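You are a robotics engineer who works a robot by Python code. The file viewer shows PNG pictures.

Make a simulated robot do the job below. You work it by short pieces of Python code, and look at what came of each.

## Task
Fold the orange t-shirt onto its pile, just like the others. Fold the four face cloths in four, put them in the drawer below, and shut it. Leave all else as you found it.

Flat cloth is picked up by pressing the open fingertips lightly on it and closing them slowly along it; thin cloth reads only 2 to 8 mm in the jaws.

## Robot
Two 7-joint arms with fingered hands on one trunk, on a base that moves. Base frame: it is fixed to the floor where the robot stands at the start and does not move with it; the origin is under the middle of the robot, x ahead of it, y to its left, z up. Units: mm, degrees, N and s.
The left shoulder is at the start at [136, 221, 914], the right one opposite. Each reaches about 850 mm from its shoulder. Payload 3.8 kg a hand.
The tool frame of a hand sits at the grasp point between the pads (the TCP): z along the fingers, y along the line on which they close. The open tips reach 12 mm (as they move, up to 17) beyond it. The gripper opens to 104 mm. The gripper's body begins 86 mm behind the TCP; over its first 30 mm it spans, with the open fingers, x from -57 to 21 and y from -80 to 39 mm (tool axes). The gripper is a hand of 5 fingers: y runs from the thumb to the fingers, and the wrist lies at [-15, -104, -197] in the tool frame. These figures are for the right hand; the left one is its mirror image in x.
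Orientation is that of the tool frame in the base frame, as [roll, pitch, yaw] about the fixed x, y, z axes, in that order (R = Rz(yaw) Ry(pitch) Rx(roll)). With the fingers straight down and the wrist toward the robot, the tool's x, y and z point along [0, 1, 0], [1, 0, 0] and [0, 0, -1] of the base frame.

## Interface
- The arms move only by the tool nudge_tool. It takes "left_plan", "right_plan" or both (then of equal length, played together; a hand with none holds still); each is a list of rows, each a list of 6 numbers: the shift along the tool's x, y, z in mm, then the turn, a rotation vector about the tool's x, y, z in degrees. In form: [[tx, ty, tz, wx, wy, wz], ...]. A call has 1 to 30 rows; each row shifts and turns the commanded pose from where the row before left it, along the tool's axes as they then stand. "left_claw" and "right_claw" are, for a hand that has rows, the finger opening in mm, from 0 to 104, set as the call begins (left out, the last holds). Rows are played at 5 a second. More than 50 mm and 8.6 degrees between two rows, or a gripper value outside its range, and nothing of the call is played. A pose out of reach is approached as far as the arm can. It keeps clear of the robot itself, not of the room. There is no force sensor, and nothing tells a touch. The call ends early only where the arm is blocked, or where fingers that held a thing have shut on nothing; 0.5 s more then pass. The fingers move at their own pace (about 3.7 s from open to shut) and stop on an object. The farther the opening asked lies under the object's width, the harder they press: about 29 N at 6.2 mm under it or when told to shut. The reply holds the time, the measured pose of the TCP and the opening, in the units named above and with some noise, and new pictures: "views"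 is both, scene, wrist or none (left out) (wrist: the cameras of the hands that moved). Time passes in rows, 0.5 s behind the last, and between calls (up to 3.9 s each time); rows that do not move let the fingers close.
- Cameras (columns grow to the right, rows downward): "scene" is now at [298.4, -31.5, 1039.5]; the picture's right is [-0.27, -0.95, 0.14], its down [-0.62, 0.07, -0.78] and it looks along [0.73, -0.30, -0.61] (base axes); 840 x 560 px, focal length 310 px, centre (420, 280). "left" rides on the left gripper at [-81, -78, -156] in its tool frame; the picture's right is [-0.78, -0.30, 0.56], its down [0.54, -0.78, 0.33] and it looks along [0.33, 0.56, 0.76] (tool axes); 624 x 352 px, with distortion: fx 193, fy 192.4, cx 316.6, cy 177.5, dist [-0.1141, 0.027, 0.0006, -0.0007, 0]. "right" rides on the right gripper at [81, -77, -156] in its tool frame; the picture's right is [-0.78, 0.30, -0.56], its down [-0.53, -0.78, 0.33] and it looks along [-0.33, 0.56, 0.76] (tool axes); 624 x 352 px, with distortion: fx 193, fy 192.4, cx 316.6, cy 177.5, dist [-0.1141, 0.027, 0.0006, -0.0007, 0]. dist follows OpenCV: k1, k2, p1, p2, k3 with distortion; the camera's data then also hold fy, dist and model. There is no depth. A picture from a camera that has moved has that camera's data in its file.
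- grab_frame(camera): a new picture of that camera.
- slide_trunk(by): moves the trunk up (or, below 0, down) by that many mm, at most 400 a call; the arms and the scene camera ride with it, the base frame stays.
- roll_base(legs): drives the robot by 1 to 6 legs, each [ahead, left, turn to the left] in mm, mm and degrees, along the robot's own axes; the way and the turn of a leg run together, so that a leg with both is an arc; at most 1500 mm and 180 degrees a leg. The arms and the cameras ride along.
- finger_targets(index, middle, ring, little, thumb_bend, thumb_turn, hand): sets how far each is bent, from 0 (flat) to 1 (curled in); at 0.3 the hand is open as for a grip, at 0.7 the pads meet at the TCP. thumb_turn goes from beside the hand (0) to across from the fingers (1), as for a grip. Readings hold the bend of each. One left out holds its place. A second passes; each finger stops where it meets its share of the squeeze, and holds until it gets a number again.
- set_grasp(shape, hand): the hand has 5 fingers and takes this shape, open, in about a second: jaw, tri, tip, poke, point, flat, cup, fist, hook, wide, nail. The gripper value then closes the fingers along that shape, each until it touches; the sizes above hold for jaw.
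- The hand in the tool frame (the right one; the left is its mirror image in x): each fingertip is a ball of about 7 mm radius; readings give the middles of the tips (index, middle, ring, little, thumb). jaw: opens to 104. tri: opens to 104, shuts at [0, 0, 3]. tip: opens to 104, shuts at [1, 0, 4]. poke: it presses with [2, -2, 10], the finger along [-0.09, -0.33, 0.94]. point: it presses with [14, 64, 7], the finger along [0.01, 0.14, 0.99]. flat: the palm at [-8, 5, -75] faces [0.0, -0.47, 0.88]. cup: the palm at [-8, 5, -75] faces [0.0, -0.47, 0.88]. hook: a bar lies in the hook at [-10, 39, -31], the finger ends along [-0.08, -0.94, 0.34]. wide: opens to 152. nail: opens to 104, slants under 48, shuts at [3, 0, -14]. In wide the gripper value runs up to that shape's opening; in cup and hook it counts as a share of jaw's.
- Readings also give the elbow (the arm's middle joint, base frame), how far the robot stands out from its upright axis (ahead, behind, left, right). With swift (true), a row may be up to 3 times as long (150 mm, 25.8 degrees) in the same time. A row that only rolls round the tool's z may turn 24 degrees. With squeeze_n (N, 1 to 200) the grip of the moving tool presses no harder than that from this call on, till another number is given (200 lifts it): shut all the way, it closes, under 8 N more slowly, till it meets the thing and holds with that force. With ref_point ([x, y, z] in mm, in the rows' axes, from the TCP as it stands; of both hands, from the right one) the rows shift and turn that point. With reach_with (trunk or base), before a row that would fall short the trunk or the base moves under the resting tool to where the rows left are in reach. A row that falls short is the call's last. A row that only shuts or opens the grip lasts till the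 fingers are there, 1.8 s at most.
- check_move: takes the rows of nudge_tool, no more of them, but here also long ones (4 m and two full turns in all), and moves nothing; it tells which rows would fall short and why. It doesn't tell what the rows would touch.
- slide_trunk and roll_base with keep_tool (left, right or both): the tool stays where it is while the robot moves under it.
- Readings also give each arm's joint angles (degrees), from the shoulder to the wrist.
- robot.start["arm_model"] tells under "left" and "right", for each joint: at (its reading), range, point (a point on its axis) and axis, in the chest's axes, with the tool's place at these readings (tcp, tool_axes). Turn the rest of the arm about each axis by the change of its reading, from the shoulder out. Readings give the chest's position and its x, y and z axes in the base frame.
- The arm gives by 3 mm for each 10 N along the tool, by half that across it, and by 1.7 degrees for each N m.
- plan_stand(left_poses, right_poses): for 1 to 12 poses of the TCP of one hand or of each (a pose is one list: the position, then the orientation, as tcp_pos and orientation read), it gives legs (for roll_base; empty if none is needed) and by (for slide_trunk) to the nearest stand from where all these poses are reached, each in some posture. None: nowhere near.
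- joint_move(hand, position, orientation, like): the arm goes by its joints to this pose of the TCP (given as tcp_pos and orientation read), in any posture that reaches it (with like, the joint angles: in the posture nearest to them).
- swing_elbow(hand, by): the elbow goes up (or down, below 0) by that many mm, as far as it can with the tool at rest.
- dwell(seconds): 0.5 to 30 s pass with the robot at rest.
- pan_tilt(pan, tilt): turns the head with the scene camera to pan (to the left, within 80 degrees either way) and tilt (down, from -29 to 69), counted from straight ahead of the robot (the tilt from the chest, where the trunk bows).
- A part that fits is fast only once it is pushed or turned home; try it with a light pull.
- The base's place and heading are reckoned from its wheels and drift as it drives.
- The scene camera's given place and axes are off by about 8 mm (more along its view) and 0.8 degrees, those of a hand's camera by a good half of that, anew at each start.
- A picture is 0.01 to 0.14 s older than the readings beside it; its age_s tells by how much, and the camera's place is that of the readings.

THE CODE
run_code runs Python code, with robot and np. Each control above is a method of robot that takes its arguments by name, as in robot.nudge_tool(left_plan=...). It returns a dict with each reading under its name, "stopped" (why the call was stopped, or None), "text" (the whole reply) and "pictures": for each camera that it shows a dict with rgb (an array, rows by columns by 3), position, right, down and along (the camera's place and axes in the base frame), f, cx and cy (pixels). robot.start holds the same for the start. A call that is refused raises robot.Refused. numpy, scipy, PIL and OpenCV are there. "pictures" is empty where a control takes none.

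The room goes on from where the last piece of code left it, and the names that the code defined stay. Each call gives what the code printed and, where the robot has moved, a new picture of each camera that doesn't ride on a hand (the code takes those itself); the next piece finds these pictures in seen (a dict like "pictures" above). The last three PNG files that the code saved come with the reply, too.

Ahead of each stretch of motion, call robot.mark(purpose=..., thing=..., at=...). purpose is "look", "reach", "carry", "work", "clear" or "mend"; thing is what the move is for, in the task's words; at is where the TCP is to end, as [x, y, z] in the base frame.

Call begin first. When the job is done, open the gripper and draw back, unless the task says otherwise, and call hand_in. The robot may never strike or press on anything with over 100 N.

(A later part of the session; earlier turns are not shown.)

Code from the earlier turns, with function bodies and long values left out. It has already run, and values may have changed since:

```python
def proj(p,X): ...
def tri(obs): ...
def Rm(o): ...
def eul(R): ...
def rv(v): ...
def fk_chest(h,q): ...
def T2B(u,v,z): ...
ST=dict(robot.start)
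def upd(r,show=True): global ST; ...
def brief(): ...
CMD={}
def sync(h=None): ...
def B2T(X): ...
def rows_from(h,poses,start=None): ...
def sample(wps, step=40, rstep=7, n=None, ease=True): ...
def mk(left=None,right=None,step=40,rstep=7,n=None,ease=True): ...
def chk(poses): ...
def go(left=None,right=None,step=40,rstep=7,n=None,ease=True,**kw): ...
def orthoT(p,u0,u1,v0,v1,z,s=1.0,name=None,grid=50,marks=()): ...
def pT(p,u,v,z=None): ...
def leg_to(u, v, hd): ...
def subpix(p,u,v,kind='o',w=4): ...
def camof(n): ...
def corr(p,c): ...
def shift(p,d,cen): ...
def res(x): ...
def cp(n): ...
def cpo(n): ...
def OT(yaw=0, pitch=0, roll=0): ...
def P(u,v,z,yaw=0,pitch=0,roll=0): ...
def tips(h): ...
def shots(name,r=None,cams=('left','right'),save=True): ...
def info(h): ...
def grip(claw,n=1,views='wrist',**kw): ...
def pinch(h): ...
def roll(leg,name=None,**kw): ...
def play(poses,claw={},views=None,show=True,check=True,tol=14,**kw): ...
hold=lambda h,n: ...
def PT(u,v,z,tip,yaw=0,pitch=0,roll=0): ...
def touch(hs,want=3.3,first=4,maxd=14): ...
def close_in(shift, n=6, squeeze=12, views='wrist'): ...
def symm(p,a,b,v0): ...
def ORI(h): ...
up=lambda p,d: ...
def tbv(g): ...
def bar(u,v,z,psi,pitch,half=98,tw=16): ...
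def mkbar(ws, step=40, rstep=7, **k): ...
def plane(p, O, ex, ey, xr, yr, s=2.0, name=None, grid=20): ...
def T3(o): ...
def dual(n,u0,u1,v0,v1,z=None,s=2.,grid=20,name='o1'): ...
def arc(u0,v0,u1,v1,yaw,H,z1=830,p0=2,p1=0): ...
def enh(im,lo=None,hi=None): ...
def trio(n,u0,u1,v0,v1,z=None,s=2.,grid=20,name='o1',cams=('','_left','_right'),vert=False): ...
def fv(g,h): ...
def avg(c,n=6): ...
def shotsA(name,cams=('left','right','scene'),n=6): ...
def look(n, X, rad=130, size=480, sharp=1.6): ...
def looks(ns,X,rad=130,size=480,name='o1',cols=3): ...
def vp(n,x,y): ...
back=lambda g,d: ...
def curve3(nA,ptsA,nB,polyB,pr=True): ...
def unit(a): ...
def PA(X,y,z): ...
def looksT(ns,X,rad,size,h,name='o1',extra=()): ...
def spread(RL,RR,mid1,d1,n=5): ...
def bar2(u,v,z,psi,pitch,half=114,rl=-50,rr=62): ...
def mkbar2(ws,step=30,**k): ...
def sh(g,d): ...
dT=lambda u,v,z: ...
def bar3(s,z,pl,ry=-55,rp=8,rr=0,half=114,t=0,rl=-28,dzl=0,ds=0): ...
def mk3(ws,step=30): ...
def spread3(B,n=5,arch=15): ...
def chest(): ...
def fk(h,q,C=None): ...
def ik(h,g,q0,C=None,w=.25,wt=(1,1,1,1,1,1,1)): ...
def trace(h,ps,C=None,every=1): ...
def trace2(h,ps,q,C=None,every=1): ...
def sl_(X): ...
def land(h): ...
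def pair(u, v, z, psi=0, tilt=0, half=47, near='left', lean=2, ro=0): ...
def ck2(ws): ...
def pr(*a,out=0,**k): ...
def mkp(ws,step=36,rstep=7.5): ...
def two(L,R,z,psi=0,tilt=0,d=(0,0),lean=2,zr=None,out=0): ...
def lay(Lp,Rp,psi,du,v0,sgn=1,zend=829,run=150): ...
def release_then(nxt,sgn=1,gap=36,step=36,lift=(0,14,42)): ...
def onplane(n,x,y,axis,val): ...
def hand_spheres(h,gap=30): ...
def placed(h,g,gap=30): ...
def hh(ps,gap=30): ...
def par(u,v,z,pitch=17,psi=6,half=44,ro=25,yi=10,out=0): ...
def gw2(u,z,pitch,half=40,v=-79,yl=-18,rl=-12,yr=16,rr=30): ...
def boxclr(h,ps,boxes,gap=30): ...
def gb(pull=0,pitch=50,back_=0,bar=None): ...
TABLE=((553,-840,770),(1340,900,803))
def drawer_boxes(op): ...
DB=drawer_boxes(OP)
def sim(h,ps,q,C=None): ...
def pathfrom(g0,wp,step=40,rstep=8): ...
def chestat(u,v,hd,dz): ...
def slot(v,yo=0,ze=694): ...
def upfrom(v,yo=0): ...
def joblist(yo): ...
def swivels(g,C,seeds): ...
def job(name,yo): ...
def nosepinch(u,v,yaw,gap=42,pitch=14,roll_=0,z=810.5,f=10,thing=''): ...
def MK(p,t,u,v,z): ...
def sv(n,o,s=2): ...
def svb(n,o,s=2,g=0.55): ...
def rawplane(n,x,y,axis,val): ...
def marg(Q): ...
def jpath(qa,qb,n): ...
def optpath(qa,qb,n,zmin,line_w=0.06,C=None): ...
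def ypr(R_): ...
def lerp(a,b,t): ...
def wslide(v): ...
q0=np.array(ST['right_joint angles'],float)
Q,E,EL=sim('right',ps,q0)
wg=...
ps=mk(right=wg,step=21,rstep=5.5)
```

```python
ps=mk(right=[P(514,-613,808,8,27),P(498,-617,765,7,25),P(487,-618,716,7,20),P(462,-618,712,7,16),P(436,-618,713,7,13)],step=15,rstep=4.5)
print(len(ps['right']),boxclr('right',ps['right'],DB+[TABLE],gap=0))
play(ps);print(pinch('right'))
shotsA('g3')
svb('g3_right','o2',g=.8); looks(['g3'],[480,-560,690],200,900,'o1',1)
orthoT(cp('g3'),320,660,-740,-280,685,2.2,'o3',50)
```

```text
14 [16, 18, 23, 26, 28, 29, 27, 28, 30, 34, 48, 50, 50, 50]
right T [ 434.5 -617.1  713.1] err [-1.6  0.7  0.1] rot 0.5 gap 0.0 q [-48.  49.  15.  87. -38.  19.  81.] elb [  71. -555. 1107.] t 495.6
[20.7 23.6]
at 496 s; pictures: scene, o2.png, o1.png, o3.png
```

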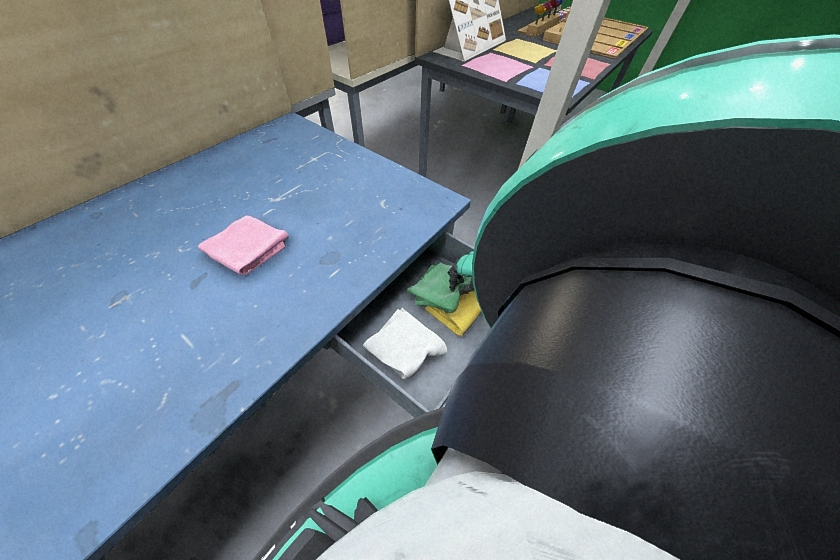

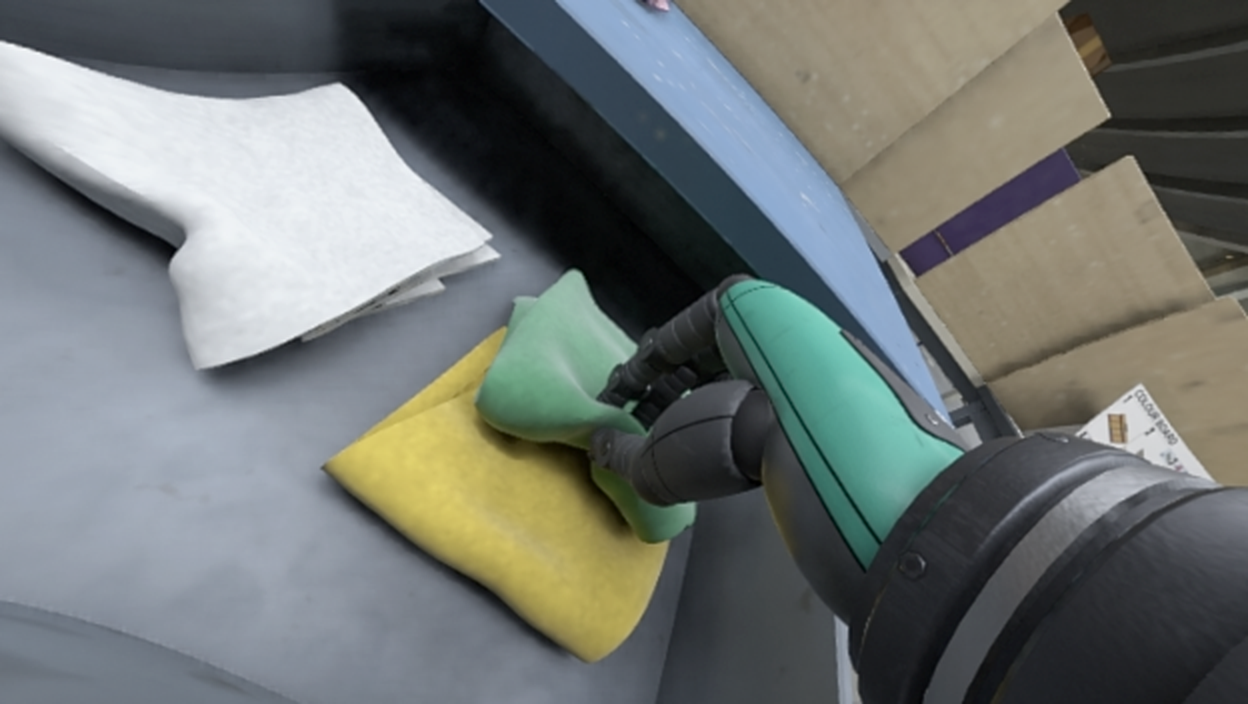

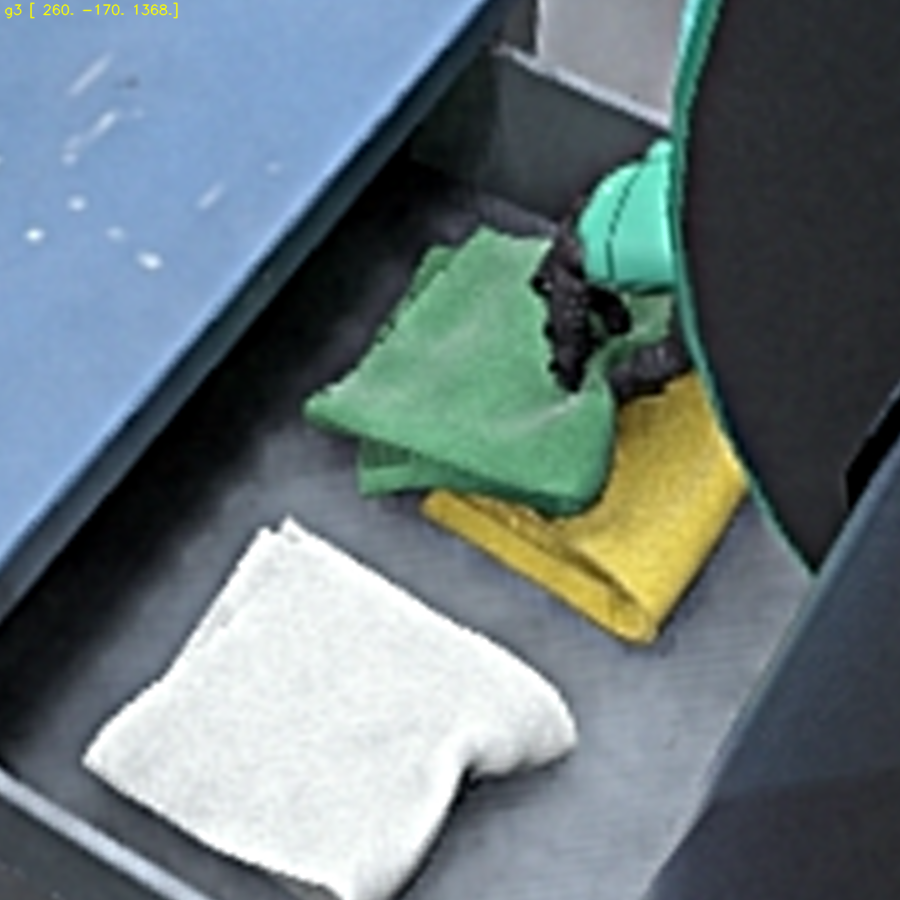

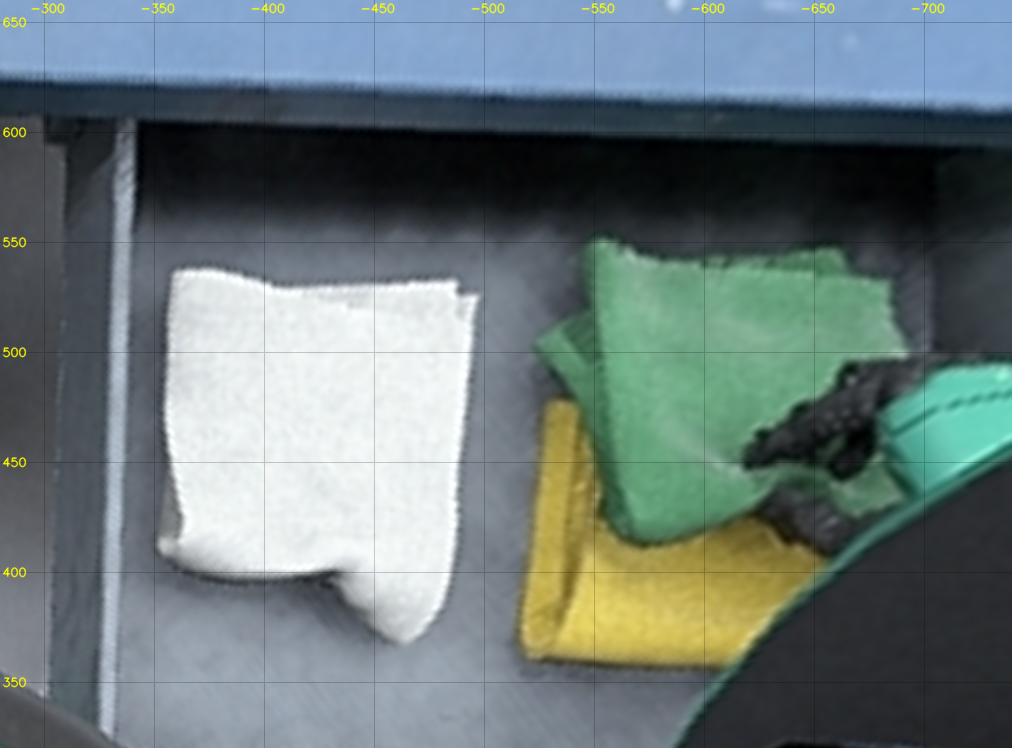

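```python
looks(['g3','g3_right'],[505,-570,680],90,800,'o1',2)
```

```text
at 496 s; pictures: o1.png
```

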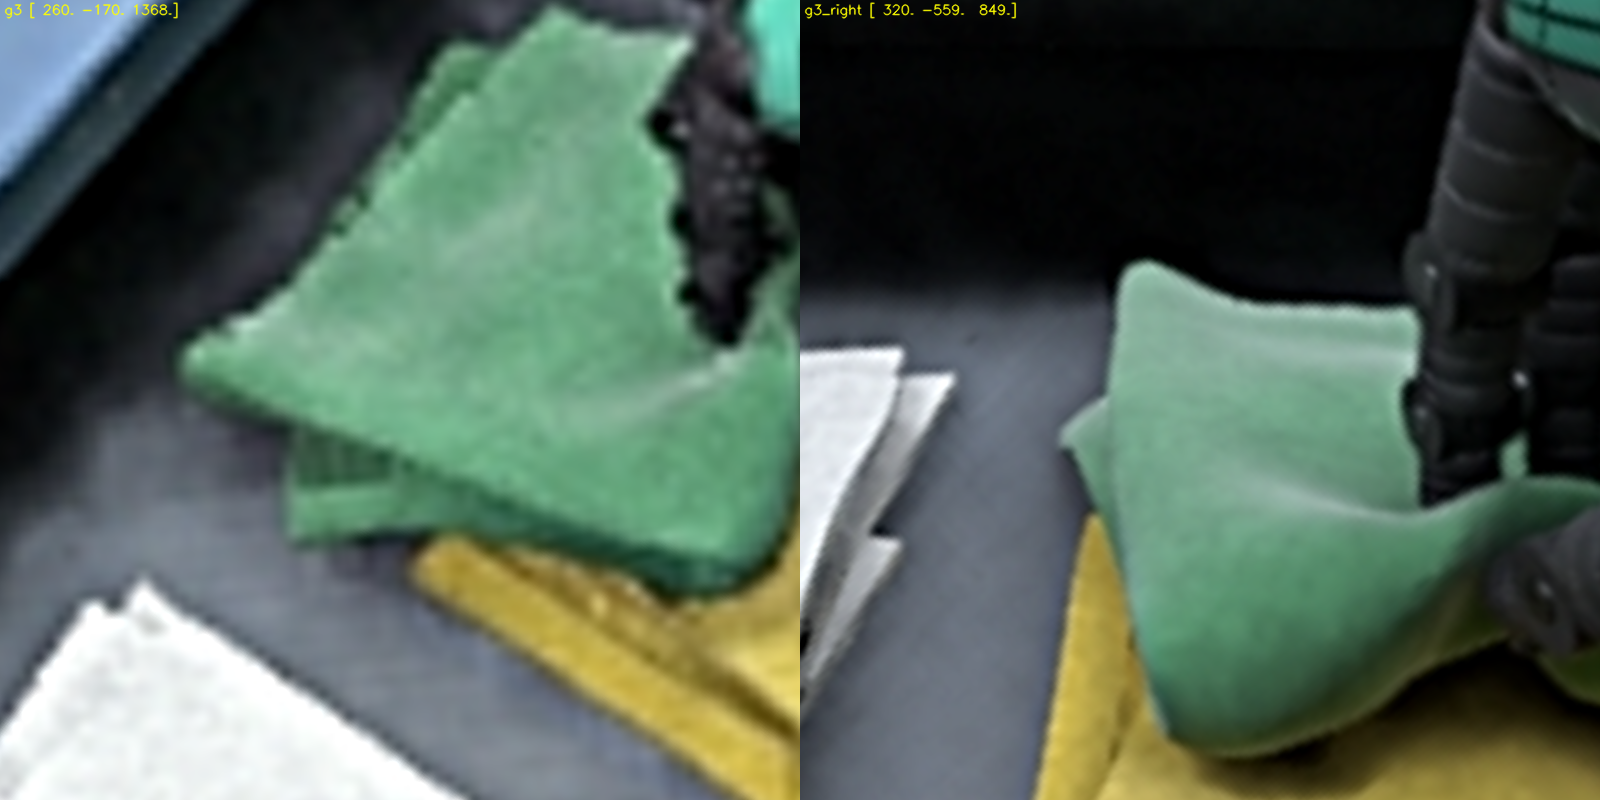

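```python
for nm,a,b in [('g top',(190,355),(340,265)),('g bot',(292,530),(262,440)),('y bot',(425,560),(292,518)),('w2',(143,582),(155,375)),('w1',(92,603),(103,350)),('g nose',(700,595),(375,738))]:
    print(nm,T3([vp('g3',*a),vp('g3_right',*b)]))
print(onplane('g3_right',102,542,2,662))
```

```text
g top (array([ 552.4, -556.4,  682. ]), [2.0, 2.0])
g bot (array([ 513.5, -537.6,  661.1]), [0.3, 0.3])
y bot (array([ 483.1, -544.9,  665.7]), [0.6, 0.6])
w2 (array([ 535.2, -509.2,  662.8]), [1.3, 1.3])
w1 (array([ 539.9, -496.4,  667.8]), [1.3, 1.3])
g nose (array([ 422.5, -560.9,  678. ]), [0.6, 0.6])
[ 482.6 -503.5  662. ]
at 496 s; pictures: none, as the robot has not moved
```

```python
q0=np.array(ST['right_joint angles'],float)
rel=P(424,-618,712,7,13)
for yaw,pit in [(-90,0),(-80,5),(-70,0),(80,0),(90,5),(65,0)]:
    tgt=P(398,-432,678,yaw,pit)
    wp=[P(436,-612,770,7,18),P(440,-520,800,(7+yaw)/2,12),up(tgt,70),tgt]
    ps=pathfrom(rel,wp,step=35,rstep=8);Q,E,EL=sim('right',ps,q0)
    print(yaw,pit,len(ps),marg(Q),E.max().round(1),Q[-1].round(),EL[-1].round(),boxclr('right',ps[-4:],DB+[TABLE],gap=80))
looks(['g3','g3_right','g2_right','w3_right'],[410,-450,675],90,600,'o1',2)
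```

```text
-90 0 18 [  0.  29. 121.  13. 127.  25.  69.] 1.3 [-29.   6.  -6. 108. -35. -82. 103.] [  74. -356.  985.] [40, 35, 32, 30]
-80 5 17 [  0.  30. 121.  12. 121.  31.  71.] 1.8 [-32.   7.  -8. 108. -43. -76. 101.] [  62. -360.  992.] [47, 39, 36, 34]
-70 0 16 [  0.  34. 121.  11. 127.  38.  80.] 2.1 [-35.  11.  -7. 112. -34. -69.  92.] [  48. -383. 1004.] [52, 45, 43, 42]
80 0 15 [  0.  43. 118.  33. 109.  80.  89.] 63.9 [-66. 100.  -0. 111.  -9.  13.  34.] [ 251. -624. 1237.] [48, 39, 38, 38]
90 5 16 [  1.  68. 118.  38.  90.  60.  90.] 0.4 [-16.  59. -23.  88. -74.  55.  68.] [ 170. -578. 1086.] [52, 45, 43, 37]
65 0 13 [  0.  70. 117.  30.  85.  81.  76.] 0.1 [-30.  61. -15.  98. -79.  34.  91.] [ 138. -583. 1106.] [51, 42, 41, 41]
at 496 s; pictures: o1.png
```

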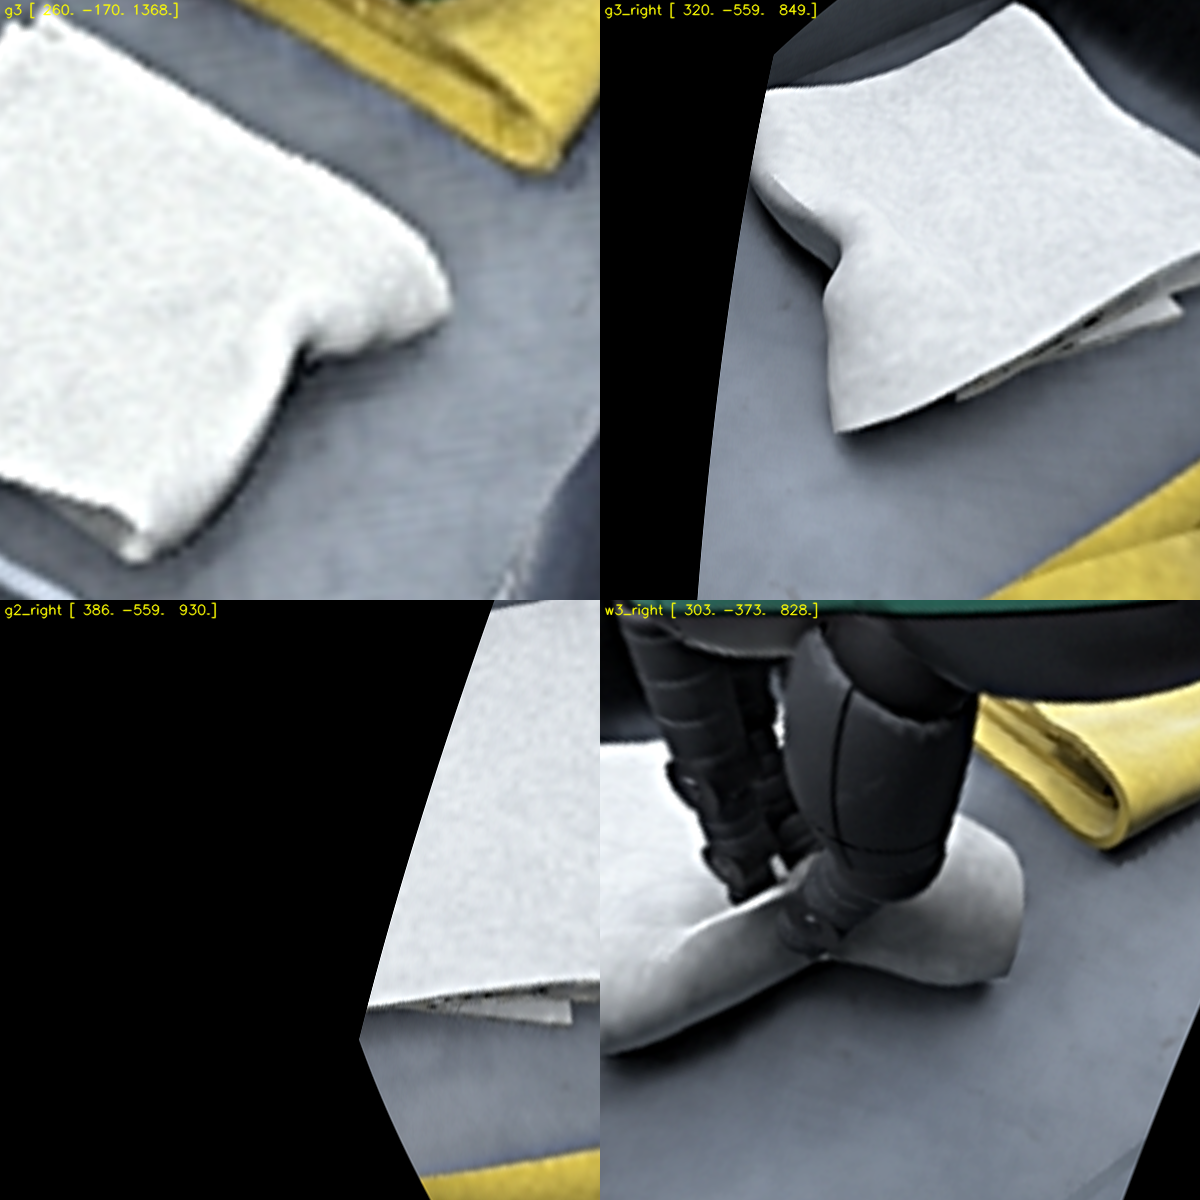

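```python
for nm,a,b in [('lobe tip',(448,303),(235,432)),('kink',(303,345),(243,262)),('hump',(295,315),(240,225))]:
    print(nm,T3([vp('g3',*a),vp('g3_right',*b)]))
print('inner nose',onplane('g3_right',358,400,2,668))
orthoT(cp('g3_right'),340,560,-540,-320,678,4,'o1',20)
for yaw in (-115,-101):
  for seed in ([-29,6,-6,108,-35,-82,103],[-5,25,-45,110,-20,-95,110],[10,45,-60,110,0,-100,130]):
    g=P(410,-440,675,yaw,0);q,e=ik('right',g,np.array(seed,float));print(yaw,q.round(),round(e,1),B2T(fk('right',q)[2][3]).round(),boxclr('right',[g],DB+[TABLE],gap=70))
```

```text
lobe tip (array([ 370.3, -471.7,  670.8]), [0.6, 0.6])
kink (array([ 400.8, -434. ,  684.1]), [0.6, 0.6])
hump (array([ 402.4, -434.5,  700.1]), [1.0, 1.0])
inner nose [ 403.1 -484.2  668. ]
-115 [-19.  -2.   1. 100. -36. -94. 114.] 0.0 [ 125. -321.  965.] [20]
-115 [ -15.   21.  -17.  100.  -13. -102.  134.] 0.0 [ 142. -430.  977.] [20]
-115 [  -1.   42.  -42.  100.   13. -102.  156.] 0.0 [ 203. -516. 1016.] [20]
-101 [-23.   2.  -3. 104. -35. -87. 107.] 0.0 [ 102. -341.  972.] [30]
-101 [-18.  28. -22. 104. -13. -97. 129.] 0.0 [ 134. -458.  990.] [30]
-101 [ -0.  47. -49. 104.   9. -98. 150.] 0.0 [ 205. -532. 1030.] [30]
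at 496 s; pictures: o1.png
```

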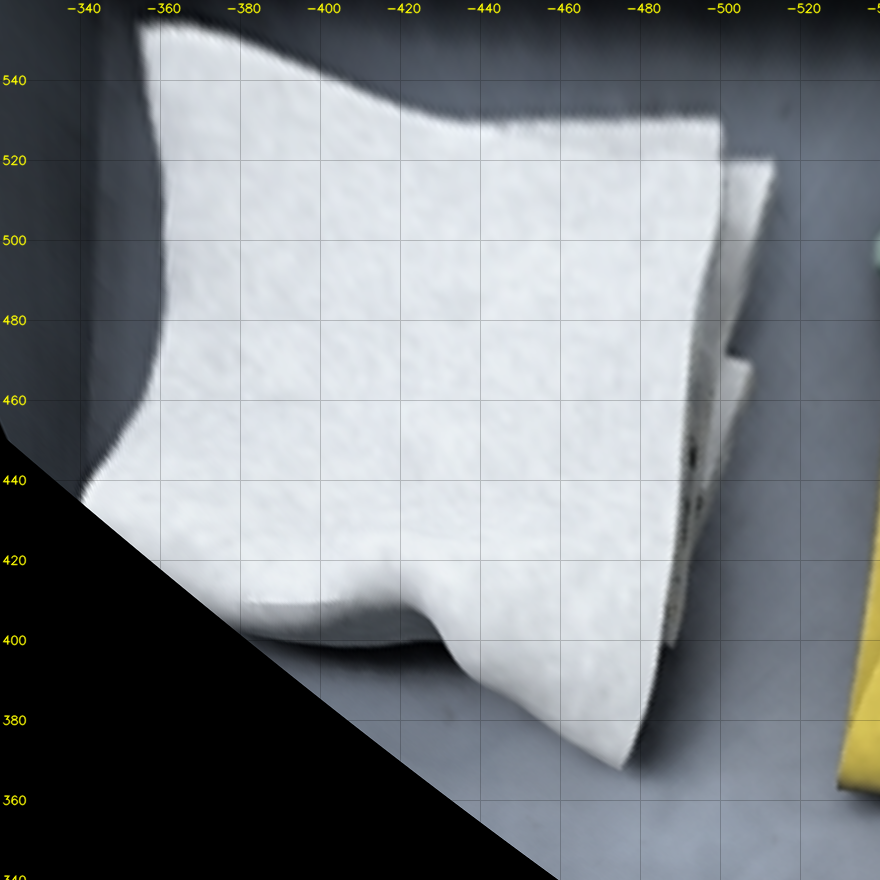

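```python
def spreadpose(th,ix,zth,pit):
    d=np.array(ix)-np.array(th);L=np.linalg.norm(d);g=np.sqrt(L*L-36)-15
    yaw=np.degrees(np.arctan2(d[1],d[0]))-np.degrees(np.arcsin(6/L))
    return PT(th[0],th[1],zth,(0,-g/2-8,2.5),yaw,pit,0),g,yaw
S0,g_0,y_0=spreadpose((424,-405),(397,-467),673.5,-3)
S1,g_1,y_1=spreadpose((424,-405),(407,-494),673.5,-2)
print(B2T(S0[0]),g_0,y_0,B2T(S1[0]),g_1,y_1)
for nm,b in zip('face front left right table'.split(),DB+[TABLE]): print(nm,boxclr('right',[S0,up(S0,50)],[b],gap=g_0),boxclr('right',[S1,up(S1,50)],[b],gap=g_1))
ps=pathfrom(rel,[P(440,-612,775,7,20)],step=35,rstep=8);Q,E,EL=sim('right',ps,q0);qa=Q[-1];print(qa.round())
qb,e=ik('right',up(S0,110),np.array([-15,21,-17,100,-13,-102,134.]));print(qb.round(),e)
Qp=optpath(qa,qb,14,lambda Ps: 0*Ps[:,0]+785,line_w=0.1)
G=[tuple(fk('right',q)[:2]) for q in Qp]
for q,g in zip(Qp,G): print(q.round(),B2T(g[0]).round(),ypr(g[1]),B2T(fk('right',q)[2][3]).round(),boxclr('right',[g],DB+[TABLE],gap=55))
```

```text
[ 407.58686085 -435.07551341  674.20780264] 52.357256476195644 -118.62266463232788 [ 412.45590344 -449.28456622  674.40339249] 75.41017641836564 -104.6106992324278
face [34, 34] [46, 46]
front [22, 24] [34, 35]
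left [58, 64] [64, 65]
right [222, 222] [199, 199]
table [26, 65] [27, 65]
[-57.  44.  27.  97. -36.  21.  80.]
[ -21.    9.   -3.  123.  -23. -115.  116.] 0.5893148234751897
[-57.  40.  26. 103. -35.  12.  82.] [ 453. -601.  785.] [-2.4 22.3  1.8] [  26. -527. 1116.] [58]
[-57.  36.  24. 108. -34.   2.  85.] [ 453. -590.  785.] [-12.7  22.5   4.6] [  15. -512. 1110.] [58]
[-57.  33.  22. 113. -34.  -8.  88.] [ 451. -578.  785.] [-23.3  21.9   7.6] [   7. -497. 1103.] [60]
[-56.  30.  19. 117. -33. -18.  90.] [ 449. -567.  785.] [-33.8  20.5  10.6] [   2. -482. 1095.] [65]
[-54.  27.  16. 120. -32. -29.  93.] [ 445. -555.  785.] [-44.1  18.2  13.2] [  -0. -468. 1085.] [71]
[-52.  24.  13. 123. -31. -39.  95.] [ 442. -544.  785.] [-54.   15.4  15.2] [ 1.000e+00 -4.550e+02  1.074e+03] [78]
[-50.  22.  10. 126. -30. -49.  98.] [ 438. -532.  785.] [-63.5  12.1  16.5] [   5. -442. 1061.] [85]
[-47.  20.   8. 127. -29. -59. 100.] [ 435. -520.  785.] [-72.5   8.5  16.9] [  12. -430. 1047.] [91]
[-43.  18.   5. 128. -28. -69. 103.] [ 431. -507.  785.] [-81.1   5.   16.4] [  23. -419. 1033.] [81]
[-39.  16.   3. 129. -27. -78. 105.] [ 428. -494.  785.] [-89.2   1.9  14.9] [  37. -409. 1018.] [72]
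[-35.  14.   1. 128. -26. -88. 108.] [ 424. -481.  785.] [-97.1  -0.7  12.5] [  53. -400. 1005.] [65]
[-30.  12.  -1. 127. -25. -97. 110.] [ 420. -467.  785.] [-104.6   -2.6    9.3] [  71. -392.  992.] [59]
[ -26.   11.   -2.  125.  -25. -106.  113.] [ 415. -453.  785.] [-111.8   -3.4    5.2] [  91. -384.  981.] [55]
[ -21.    9.   -3.  123.  -23. -115.  116.] [ 408. -435.  784.] [-1.186e+02 -3.100e+00  1.000e-01] [ 111. -377.  972.] [50]
at 496 s; pictures: none, as the robot has not moved
```

```python
ps0=pathfrom(rel,[P(436,-614,755,5,19)],step=35,rstep=8);Q,E,EL=sim('right',ps0,q0);qa=Q[-1];print(qa.round())
Spre=up(S0,52)
qb,e=ik('right',Spre,np.array([-10,30,-28,110,-5,-105,135.]));print(qb.round(),e)
Qp=optpath(qa,qb,14,lambda Ps: np.minimum(765,730+(-435-Ps[:,1])*1.0),line_w=0.1)
G=[tuple(fk('right',q)[:2]) for q in Qp]
for q,g in zip(Qp,G): print(q.round(),B2T(g[0]).round(),ypr(g[1]),B2T(fk('right',q)[2][3]).round(),boxclr('right',[g],DB+[TABLE],gap=55))
ps=pathfrom(rel,[P(436,-614,755,5,19)]+G[1:-1:2]+[Spre],step=35,rstep=8);Q,E,EL=sim('right',ps+[S0,S1],q0)
print(len(ps),marg(Q),E.max().round(1),Q[-3:].round(),np.abs(np.diff(Q,axis=0)).max(0).round())
chk({'right':[rel]+ps+[S0,S1]})
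```

```text
[-54.  43.  24.  95. -37.  20.  79.]
[ -16.   30.  -18.  112.   -1. -110.  140.] 0.004961137205846666
[-55.  41.  23. 100. -34.  10.  83.] [ 450. -604.  765.] [-5.3 20.3  3.4] [  33. -529. 1110.] [58]
[-56.  39.  21. 105. -32.  -0.  88.] [ 450. -592.  765.] [-16.3  19.4   7.4] [  26. -522. 1109.] [58]
[-56.  38.  19. 110. -30. -10.  92.] [ 450. -580.  765.] [-27.2  17.6  11.3] [  21. -515. 1106.] [60]
[-55.  36.  16. 114. -27. -21.  96.] [ 448. -568.  765.] [-37.8  15.   14.6] [  18. -509. 1102.] [64]
[-54.  35.  14. 117. -25. -31. 101.] [ 446. -555.  765.] [-48.   11.8  17.2] [  18. -503. 1096.] [70]
[-52.  35.  11. 120. -23. -41. 105.] [ 444. -543.  765.] [-57.7   8.2  18.9] [  21. -499. 1088.] [77]
[-50.  34.   8. 122. -21. -51. 109.] [ 442. -530.  765.] [-66.8   4.5  19.7] [  27. -495. 1078.] [83]
[-46.  33.   4. 124. -18. -61. 114.] [ 440. -517.  765.] [-75.5   0.9  19.6] [  35. -492. 1066.] [84]
[-42.  33.   1. 125. -16. -71. 118.] [ 438. -504.  765.] [-83.8  -2.2  18.6] [  47. -489. 1054.] [75]
[-38.  33.  -2. 125. -13. -80. 123.] [ 438. -490.  765.] [-91.5  -4.9  17. ] [  62. -487. 1040.] [68]
[-32.  32.  -6. 125. -10. -88. 127.] [ 441. -474.  765.] [-98.8  -6.9  15. ] [  81. -484. 1027.] [66]
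[-27.  31. -11. 121.  -7. -96. 131.] [ 424. -449.  744.] [-105.9   -8.6    8.8] [  98. -476. 1013.] [42]
[ -22.   30.  -15.  117.   -4. -103.  136.] [ 415. -438.  733.] [-112.6   -7.     4. ] [ 119. -472. 1002.] [31]
[ -16.   30.  -18.  112.   -1. -110.  140.] [ 408. -435.  726.] [-118.6   -3.    -0. ] [ 142. -470.  994.] [24]
20 [ 10.  20. 123.  19. 127.  14.  57.] 0.0 [[ -21.   -3.    2.  112.  -34. -101.  110.]
 [ -19.   -3.    3.  102.  -33.  -94.  115.]
 [ -22.    2.   -0.  103.  -32.  -88.  107.]] [ 4.  6.  4. 11.  4.  8.  8.]
every row is in reach
right fingertips at the last pose, as now bent (base frame): [[462.0, -410.0, 670.0], [443.0, -407.0, 672.0], [428.0, -398.0, 675.0], [413.0, -397.0, 688.0], [460.0, -390.0, 673.0]]
at 496 s; pictures: scene
```

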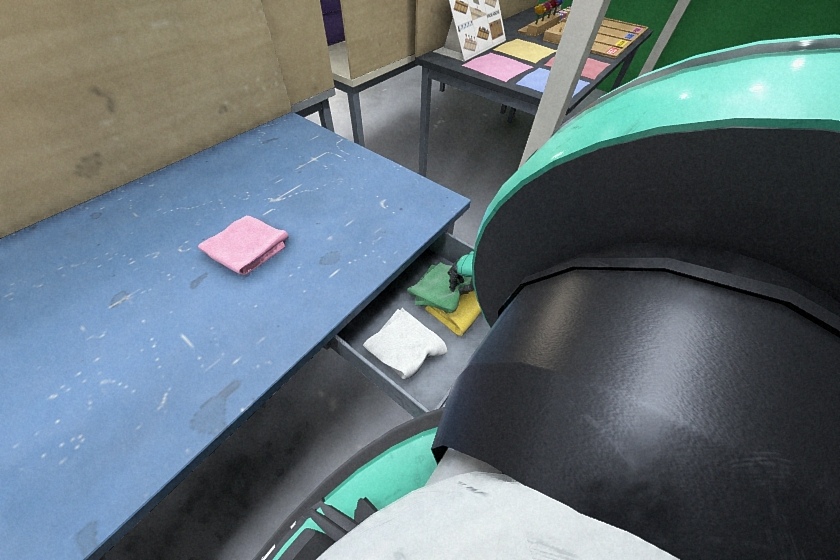

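```python
g1=P(431,-618,706,7,13)
play({'right':[lerp(CMD['right'],g1,.5),g1]},show=False,check=False)
MK('clear','green face cloth',436,-614,755)
rows=[lerp(g1,rel,(i+1)/6) for i in range(6)]
rows+=pathfrom(rel,[P(436,-614,755,5,19)],step=28,rstep=8)
play({'right':rows},claw={'right':36},show=False); info('right')
MK('mend','white face cloth',408,-435,674)
ps=mk(right=G[1:-1:2]+[Spre],step=35,rstep=8)
play(ps,claw={'right':52})
shotsA('m0')
svb('m0_right','o2',g=.8); looks(['m0'],[470,-530,690],200,900,'o1',1)
orthoT(cp('m0_right'),320,600,-740,-320,680,2.6,'o3',20)
```

```text
right cmd [ 436. -614.  755.] err [-1.5  0.5  0.9] rot [ 0.3  0.3 -0.2] gap 36.3 tipz [  4.4   3.5   0.2 -11.6   2.8] tipy [ 25.1  26.7  25.4  26.3 -26. ] abs z [759.8 761.1 763.8 775.2 744.9]
right T [ 405.1 -433.7  727.4] err [-2.6  1.1  1.2] rot 0.3 gap 51.0 q [ -21.   13.   -7.  112.  -19. -108.  124.] elb [ 115. -393.  975.] t 502.9
at 503 s; pictures: scene, o2.png, o1.png, o3.png
```

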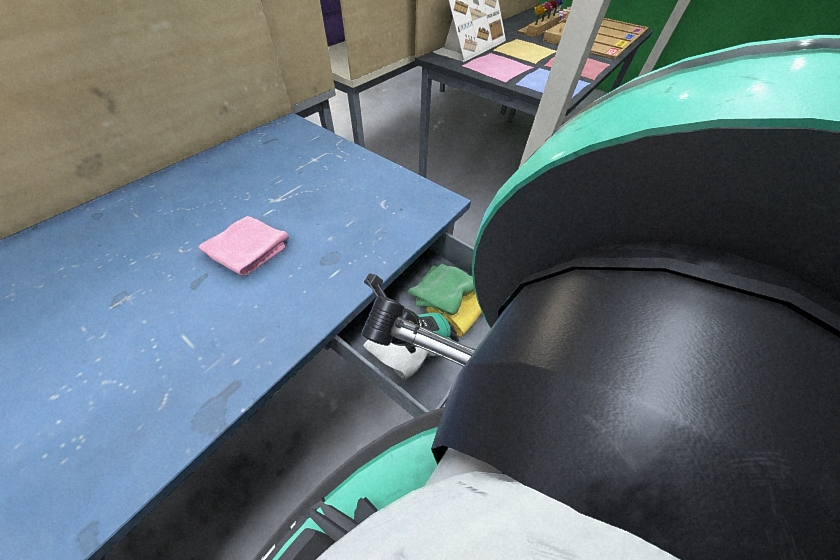

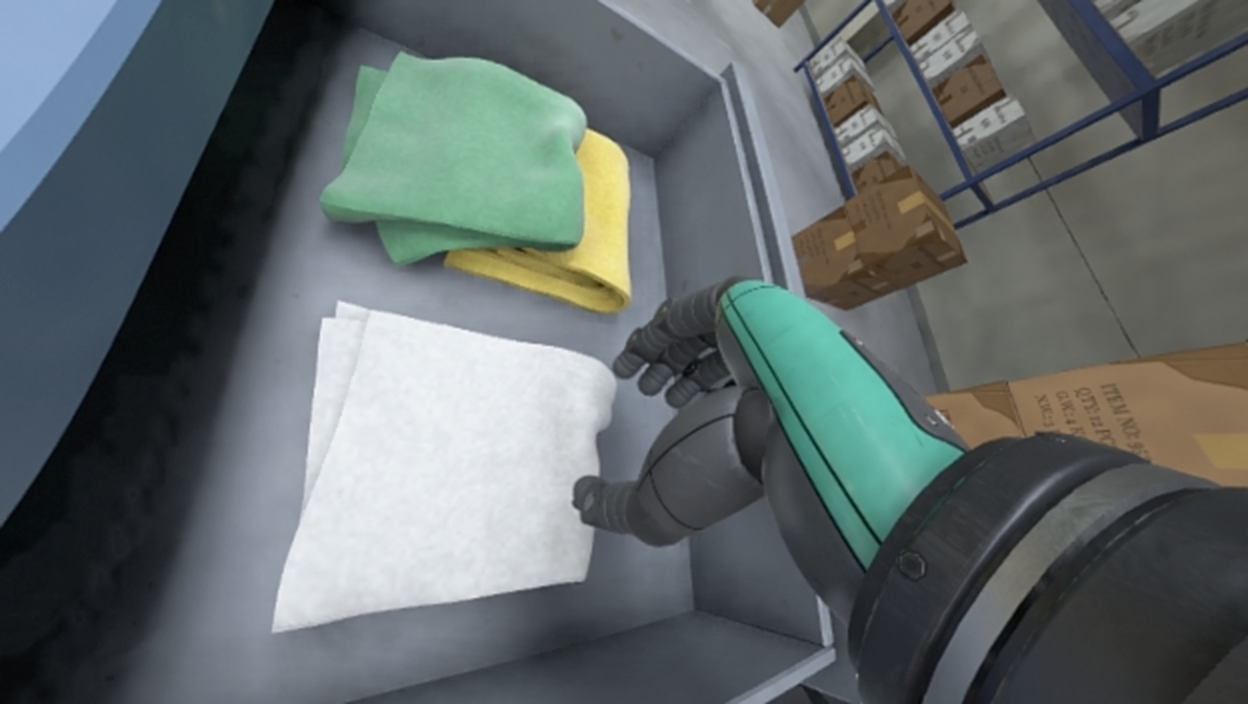

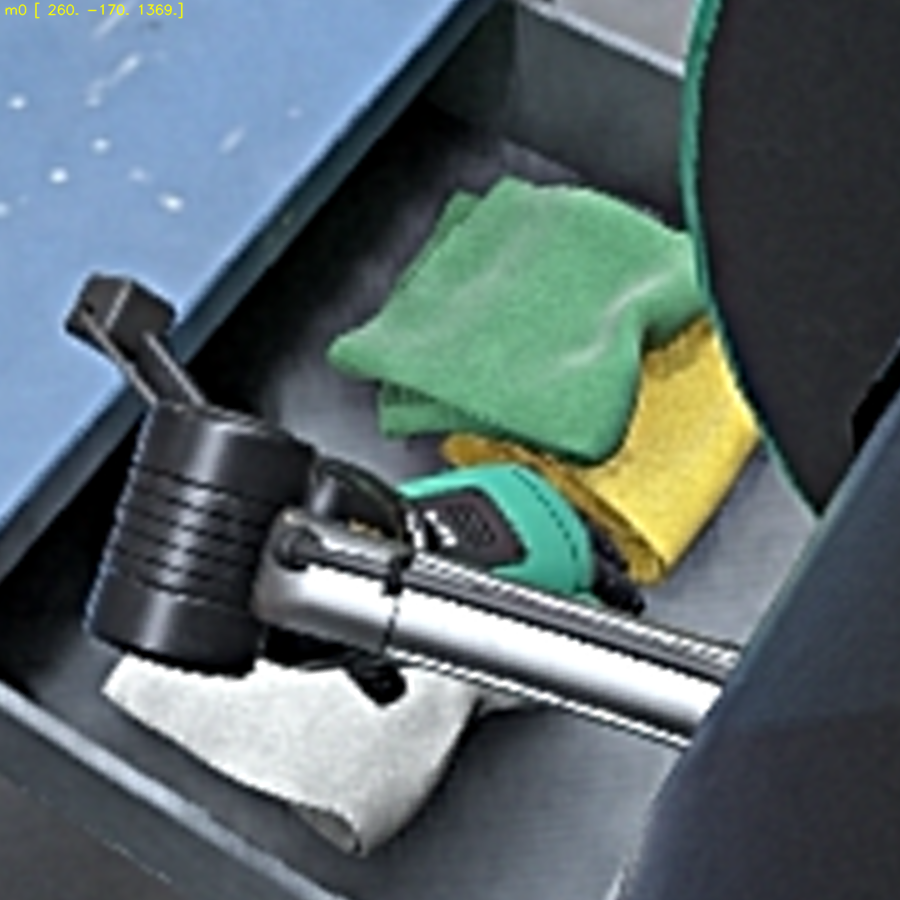

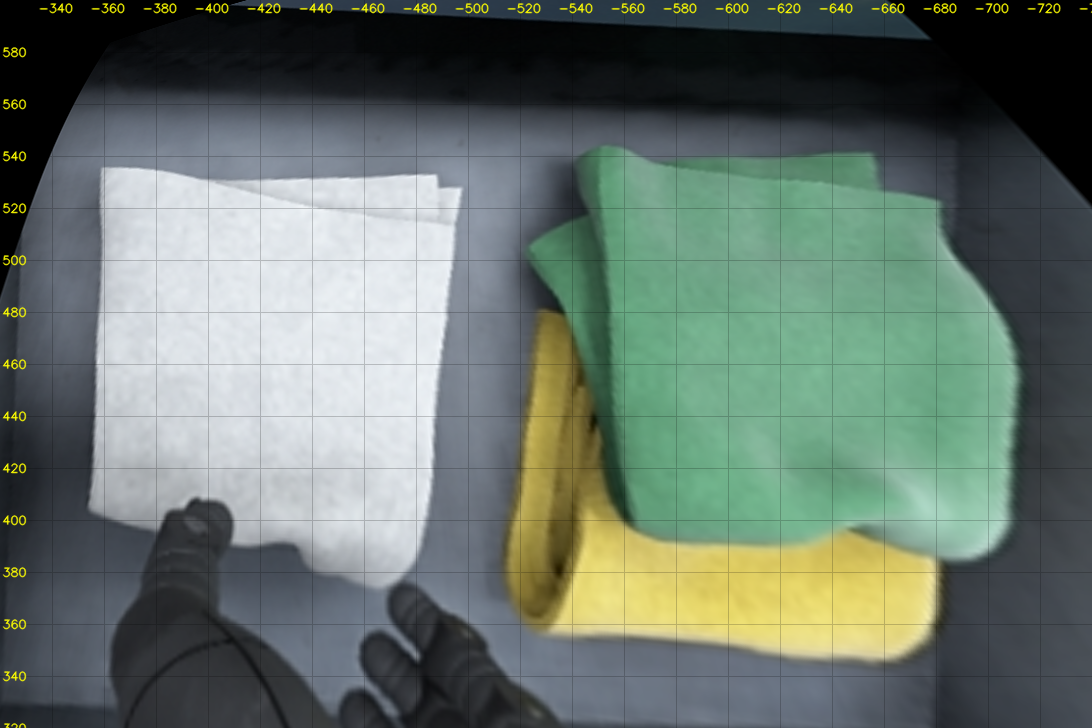

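```python
S0=(S0[0]+T2B(2,-1,0),S0[1]);S1=(S1[0]+T2B(2,-1,0),S1[1])
ps=mk(right=[up(S0,-1)],step=16)
play(ps,show=False);info('right')
shotsA('m1')
svb('m1_right','o2',g=1); looks(['m1_right'],[430,-440,675],110,900,'o1',1)
```

```text
right cmd [ 409.6 -436.1  673.2] err [-2.2  0.9  2. ] rot [-0.1 -0.1 -0. ] gap 51.2 tipz [  4.5   3.8   0.5 -12.2   3.6] tipy [ 33.1  33.4  33.2  34.9 -33.9] abs z [669.  669.7 673.1 685.7 673.3]
at 504 s; pictures: scene, o2.png, o1.png
```

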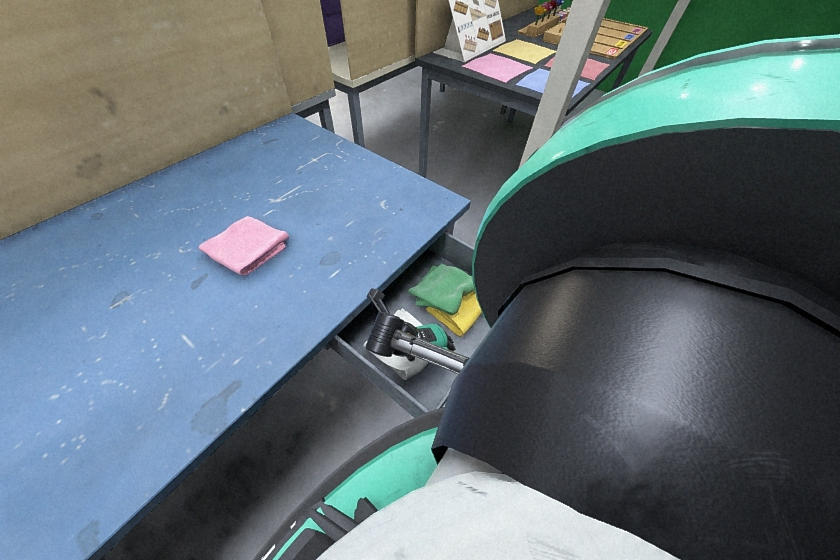

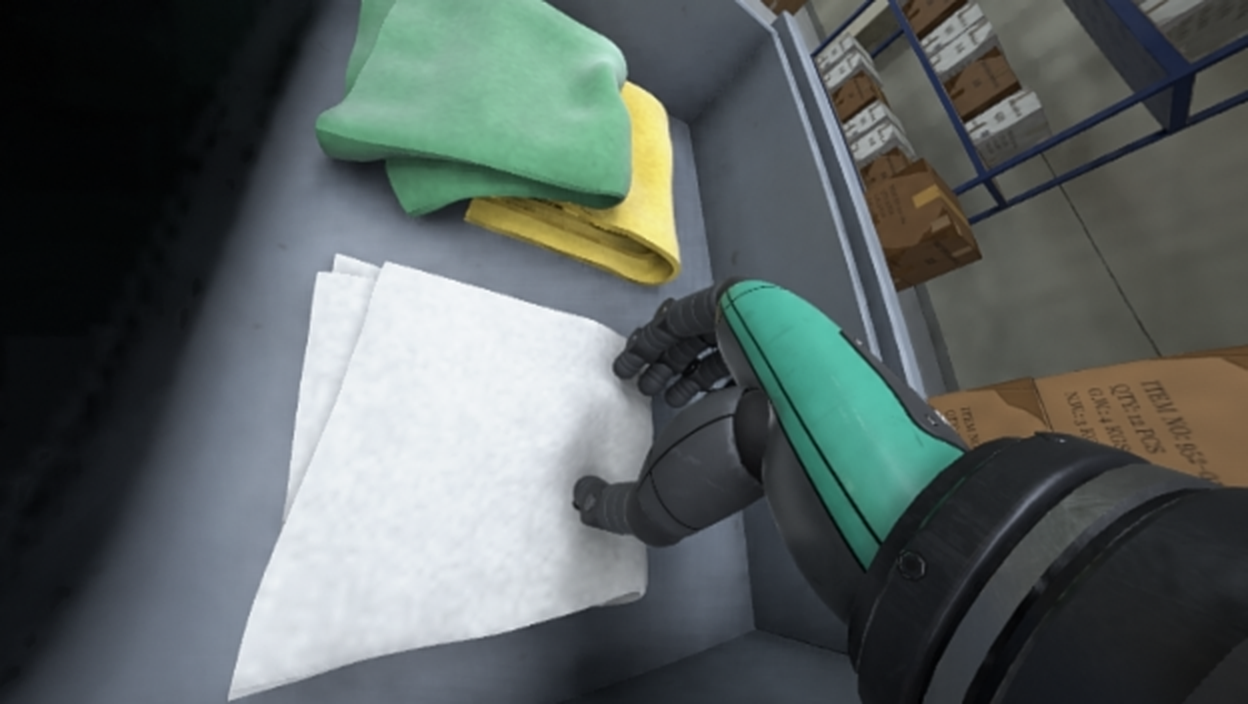

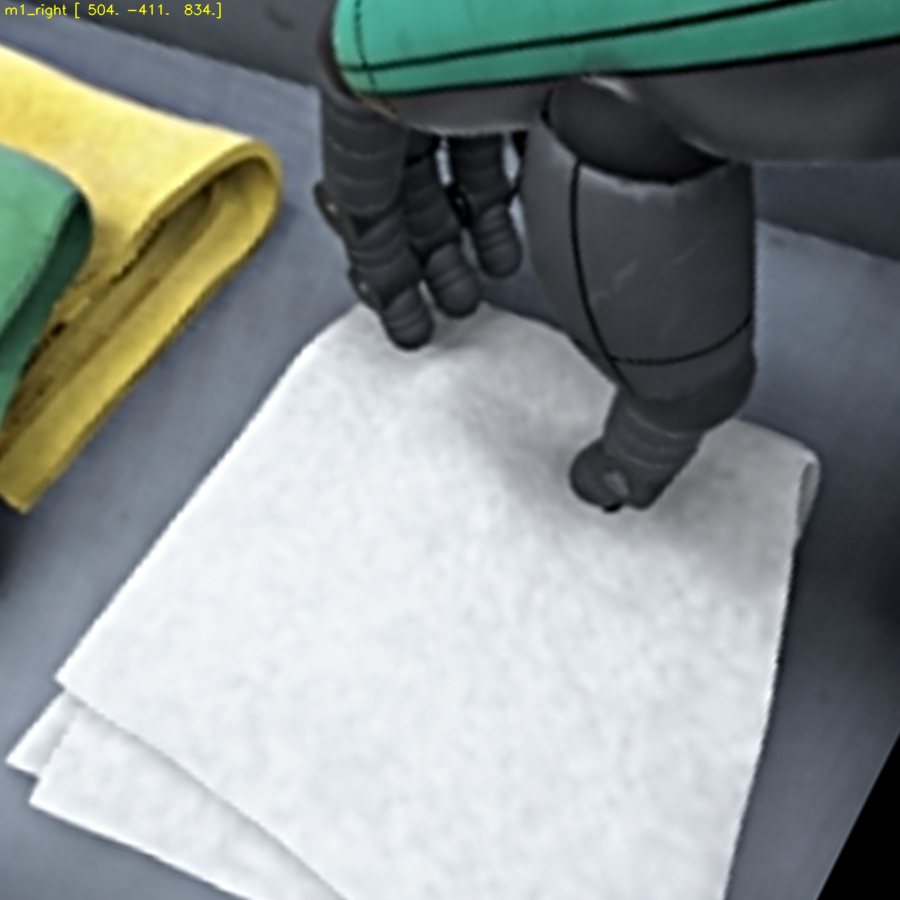

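```python
S1b,g_1,y_1=spreadpose((426,-406),(414,-493),671,-2);print(g_1,y_1)
Sa=up(CMD['right'],-1.5)
play({'right':[Sa]},show=False,check=False)
play({'right':[lerp(Sa,S1b,t) for t in (.3,.6,.85,1,1)]},claw={'right':round(g_1)},show=False,check=False);info('right')
shotsA('m2')
svb('m2_right','o2',g=1); looks(['m2_right'],[440,-440,675],120,900,'o1',1)
orthoT(cp('m2_right'),320,600,-740,-320,672,2.6,'o3',20)
```

```text
72.6184911990614 -101.77073782512002
right cmd [ 416.9 -449.4  672. ] err [-2.4  1.9  2.5] rot [ 0.4 -0.2 -0.3] gap 48.3 tipz [  4.4   3.    0.2 -10.9   2.1] tipy [ 31.1  35.5  33.6  32.3 -24.3] abs z [668.8 670.1 673.  684.2 673.4]
at 507 s; pictures: scene, o2.png, o1.png, o3.png
```

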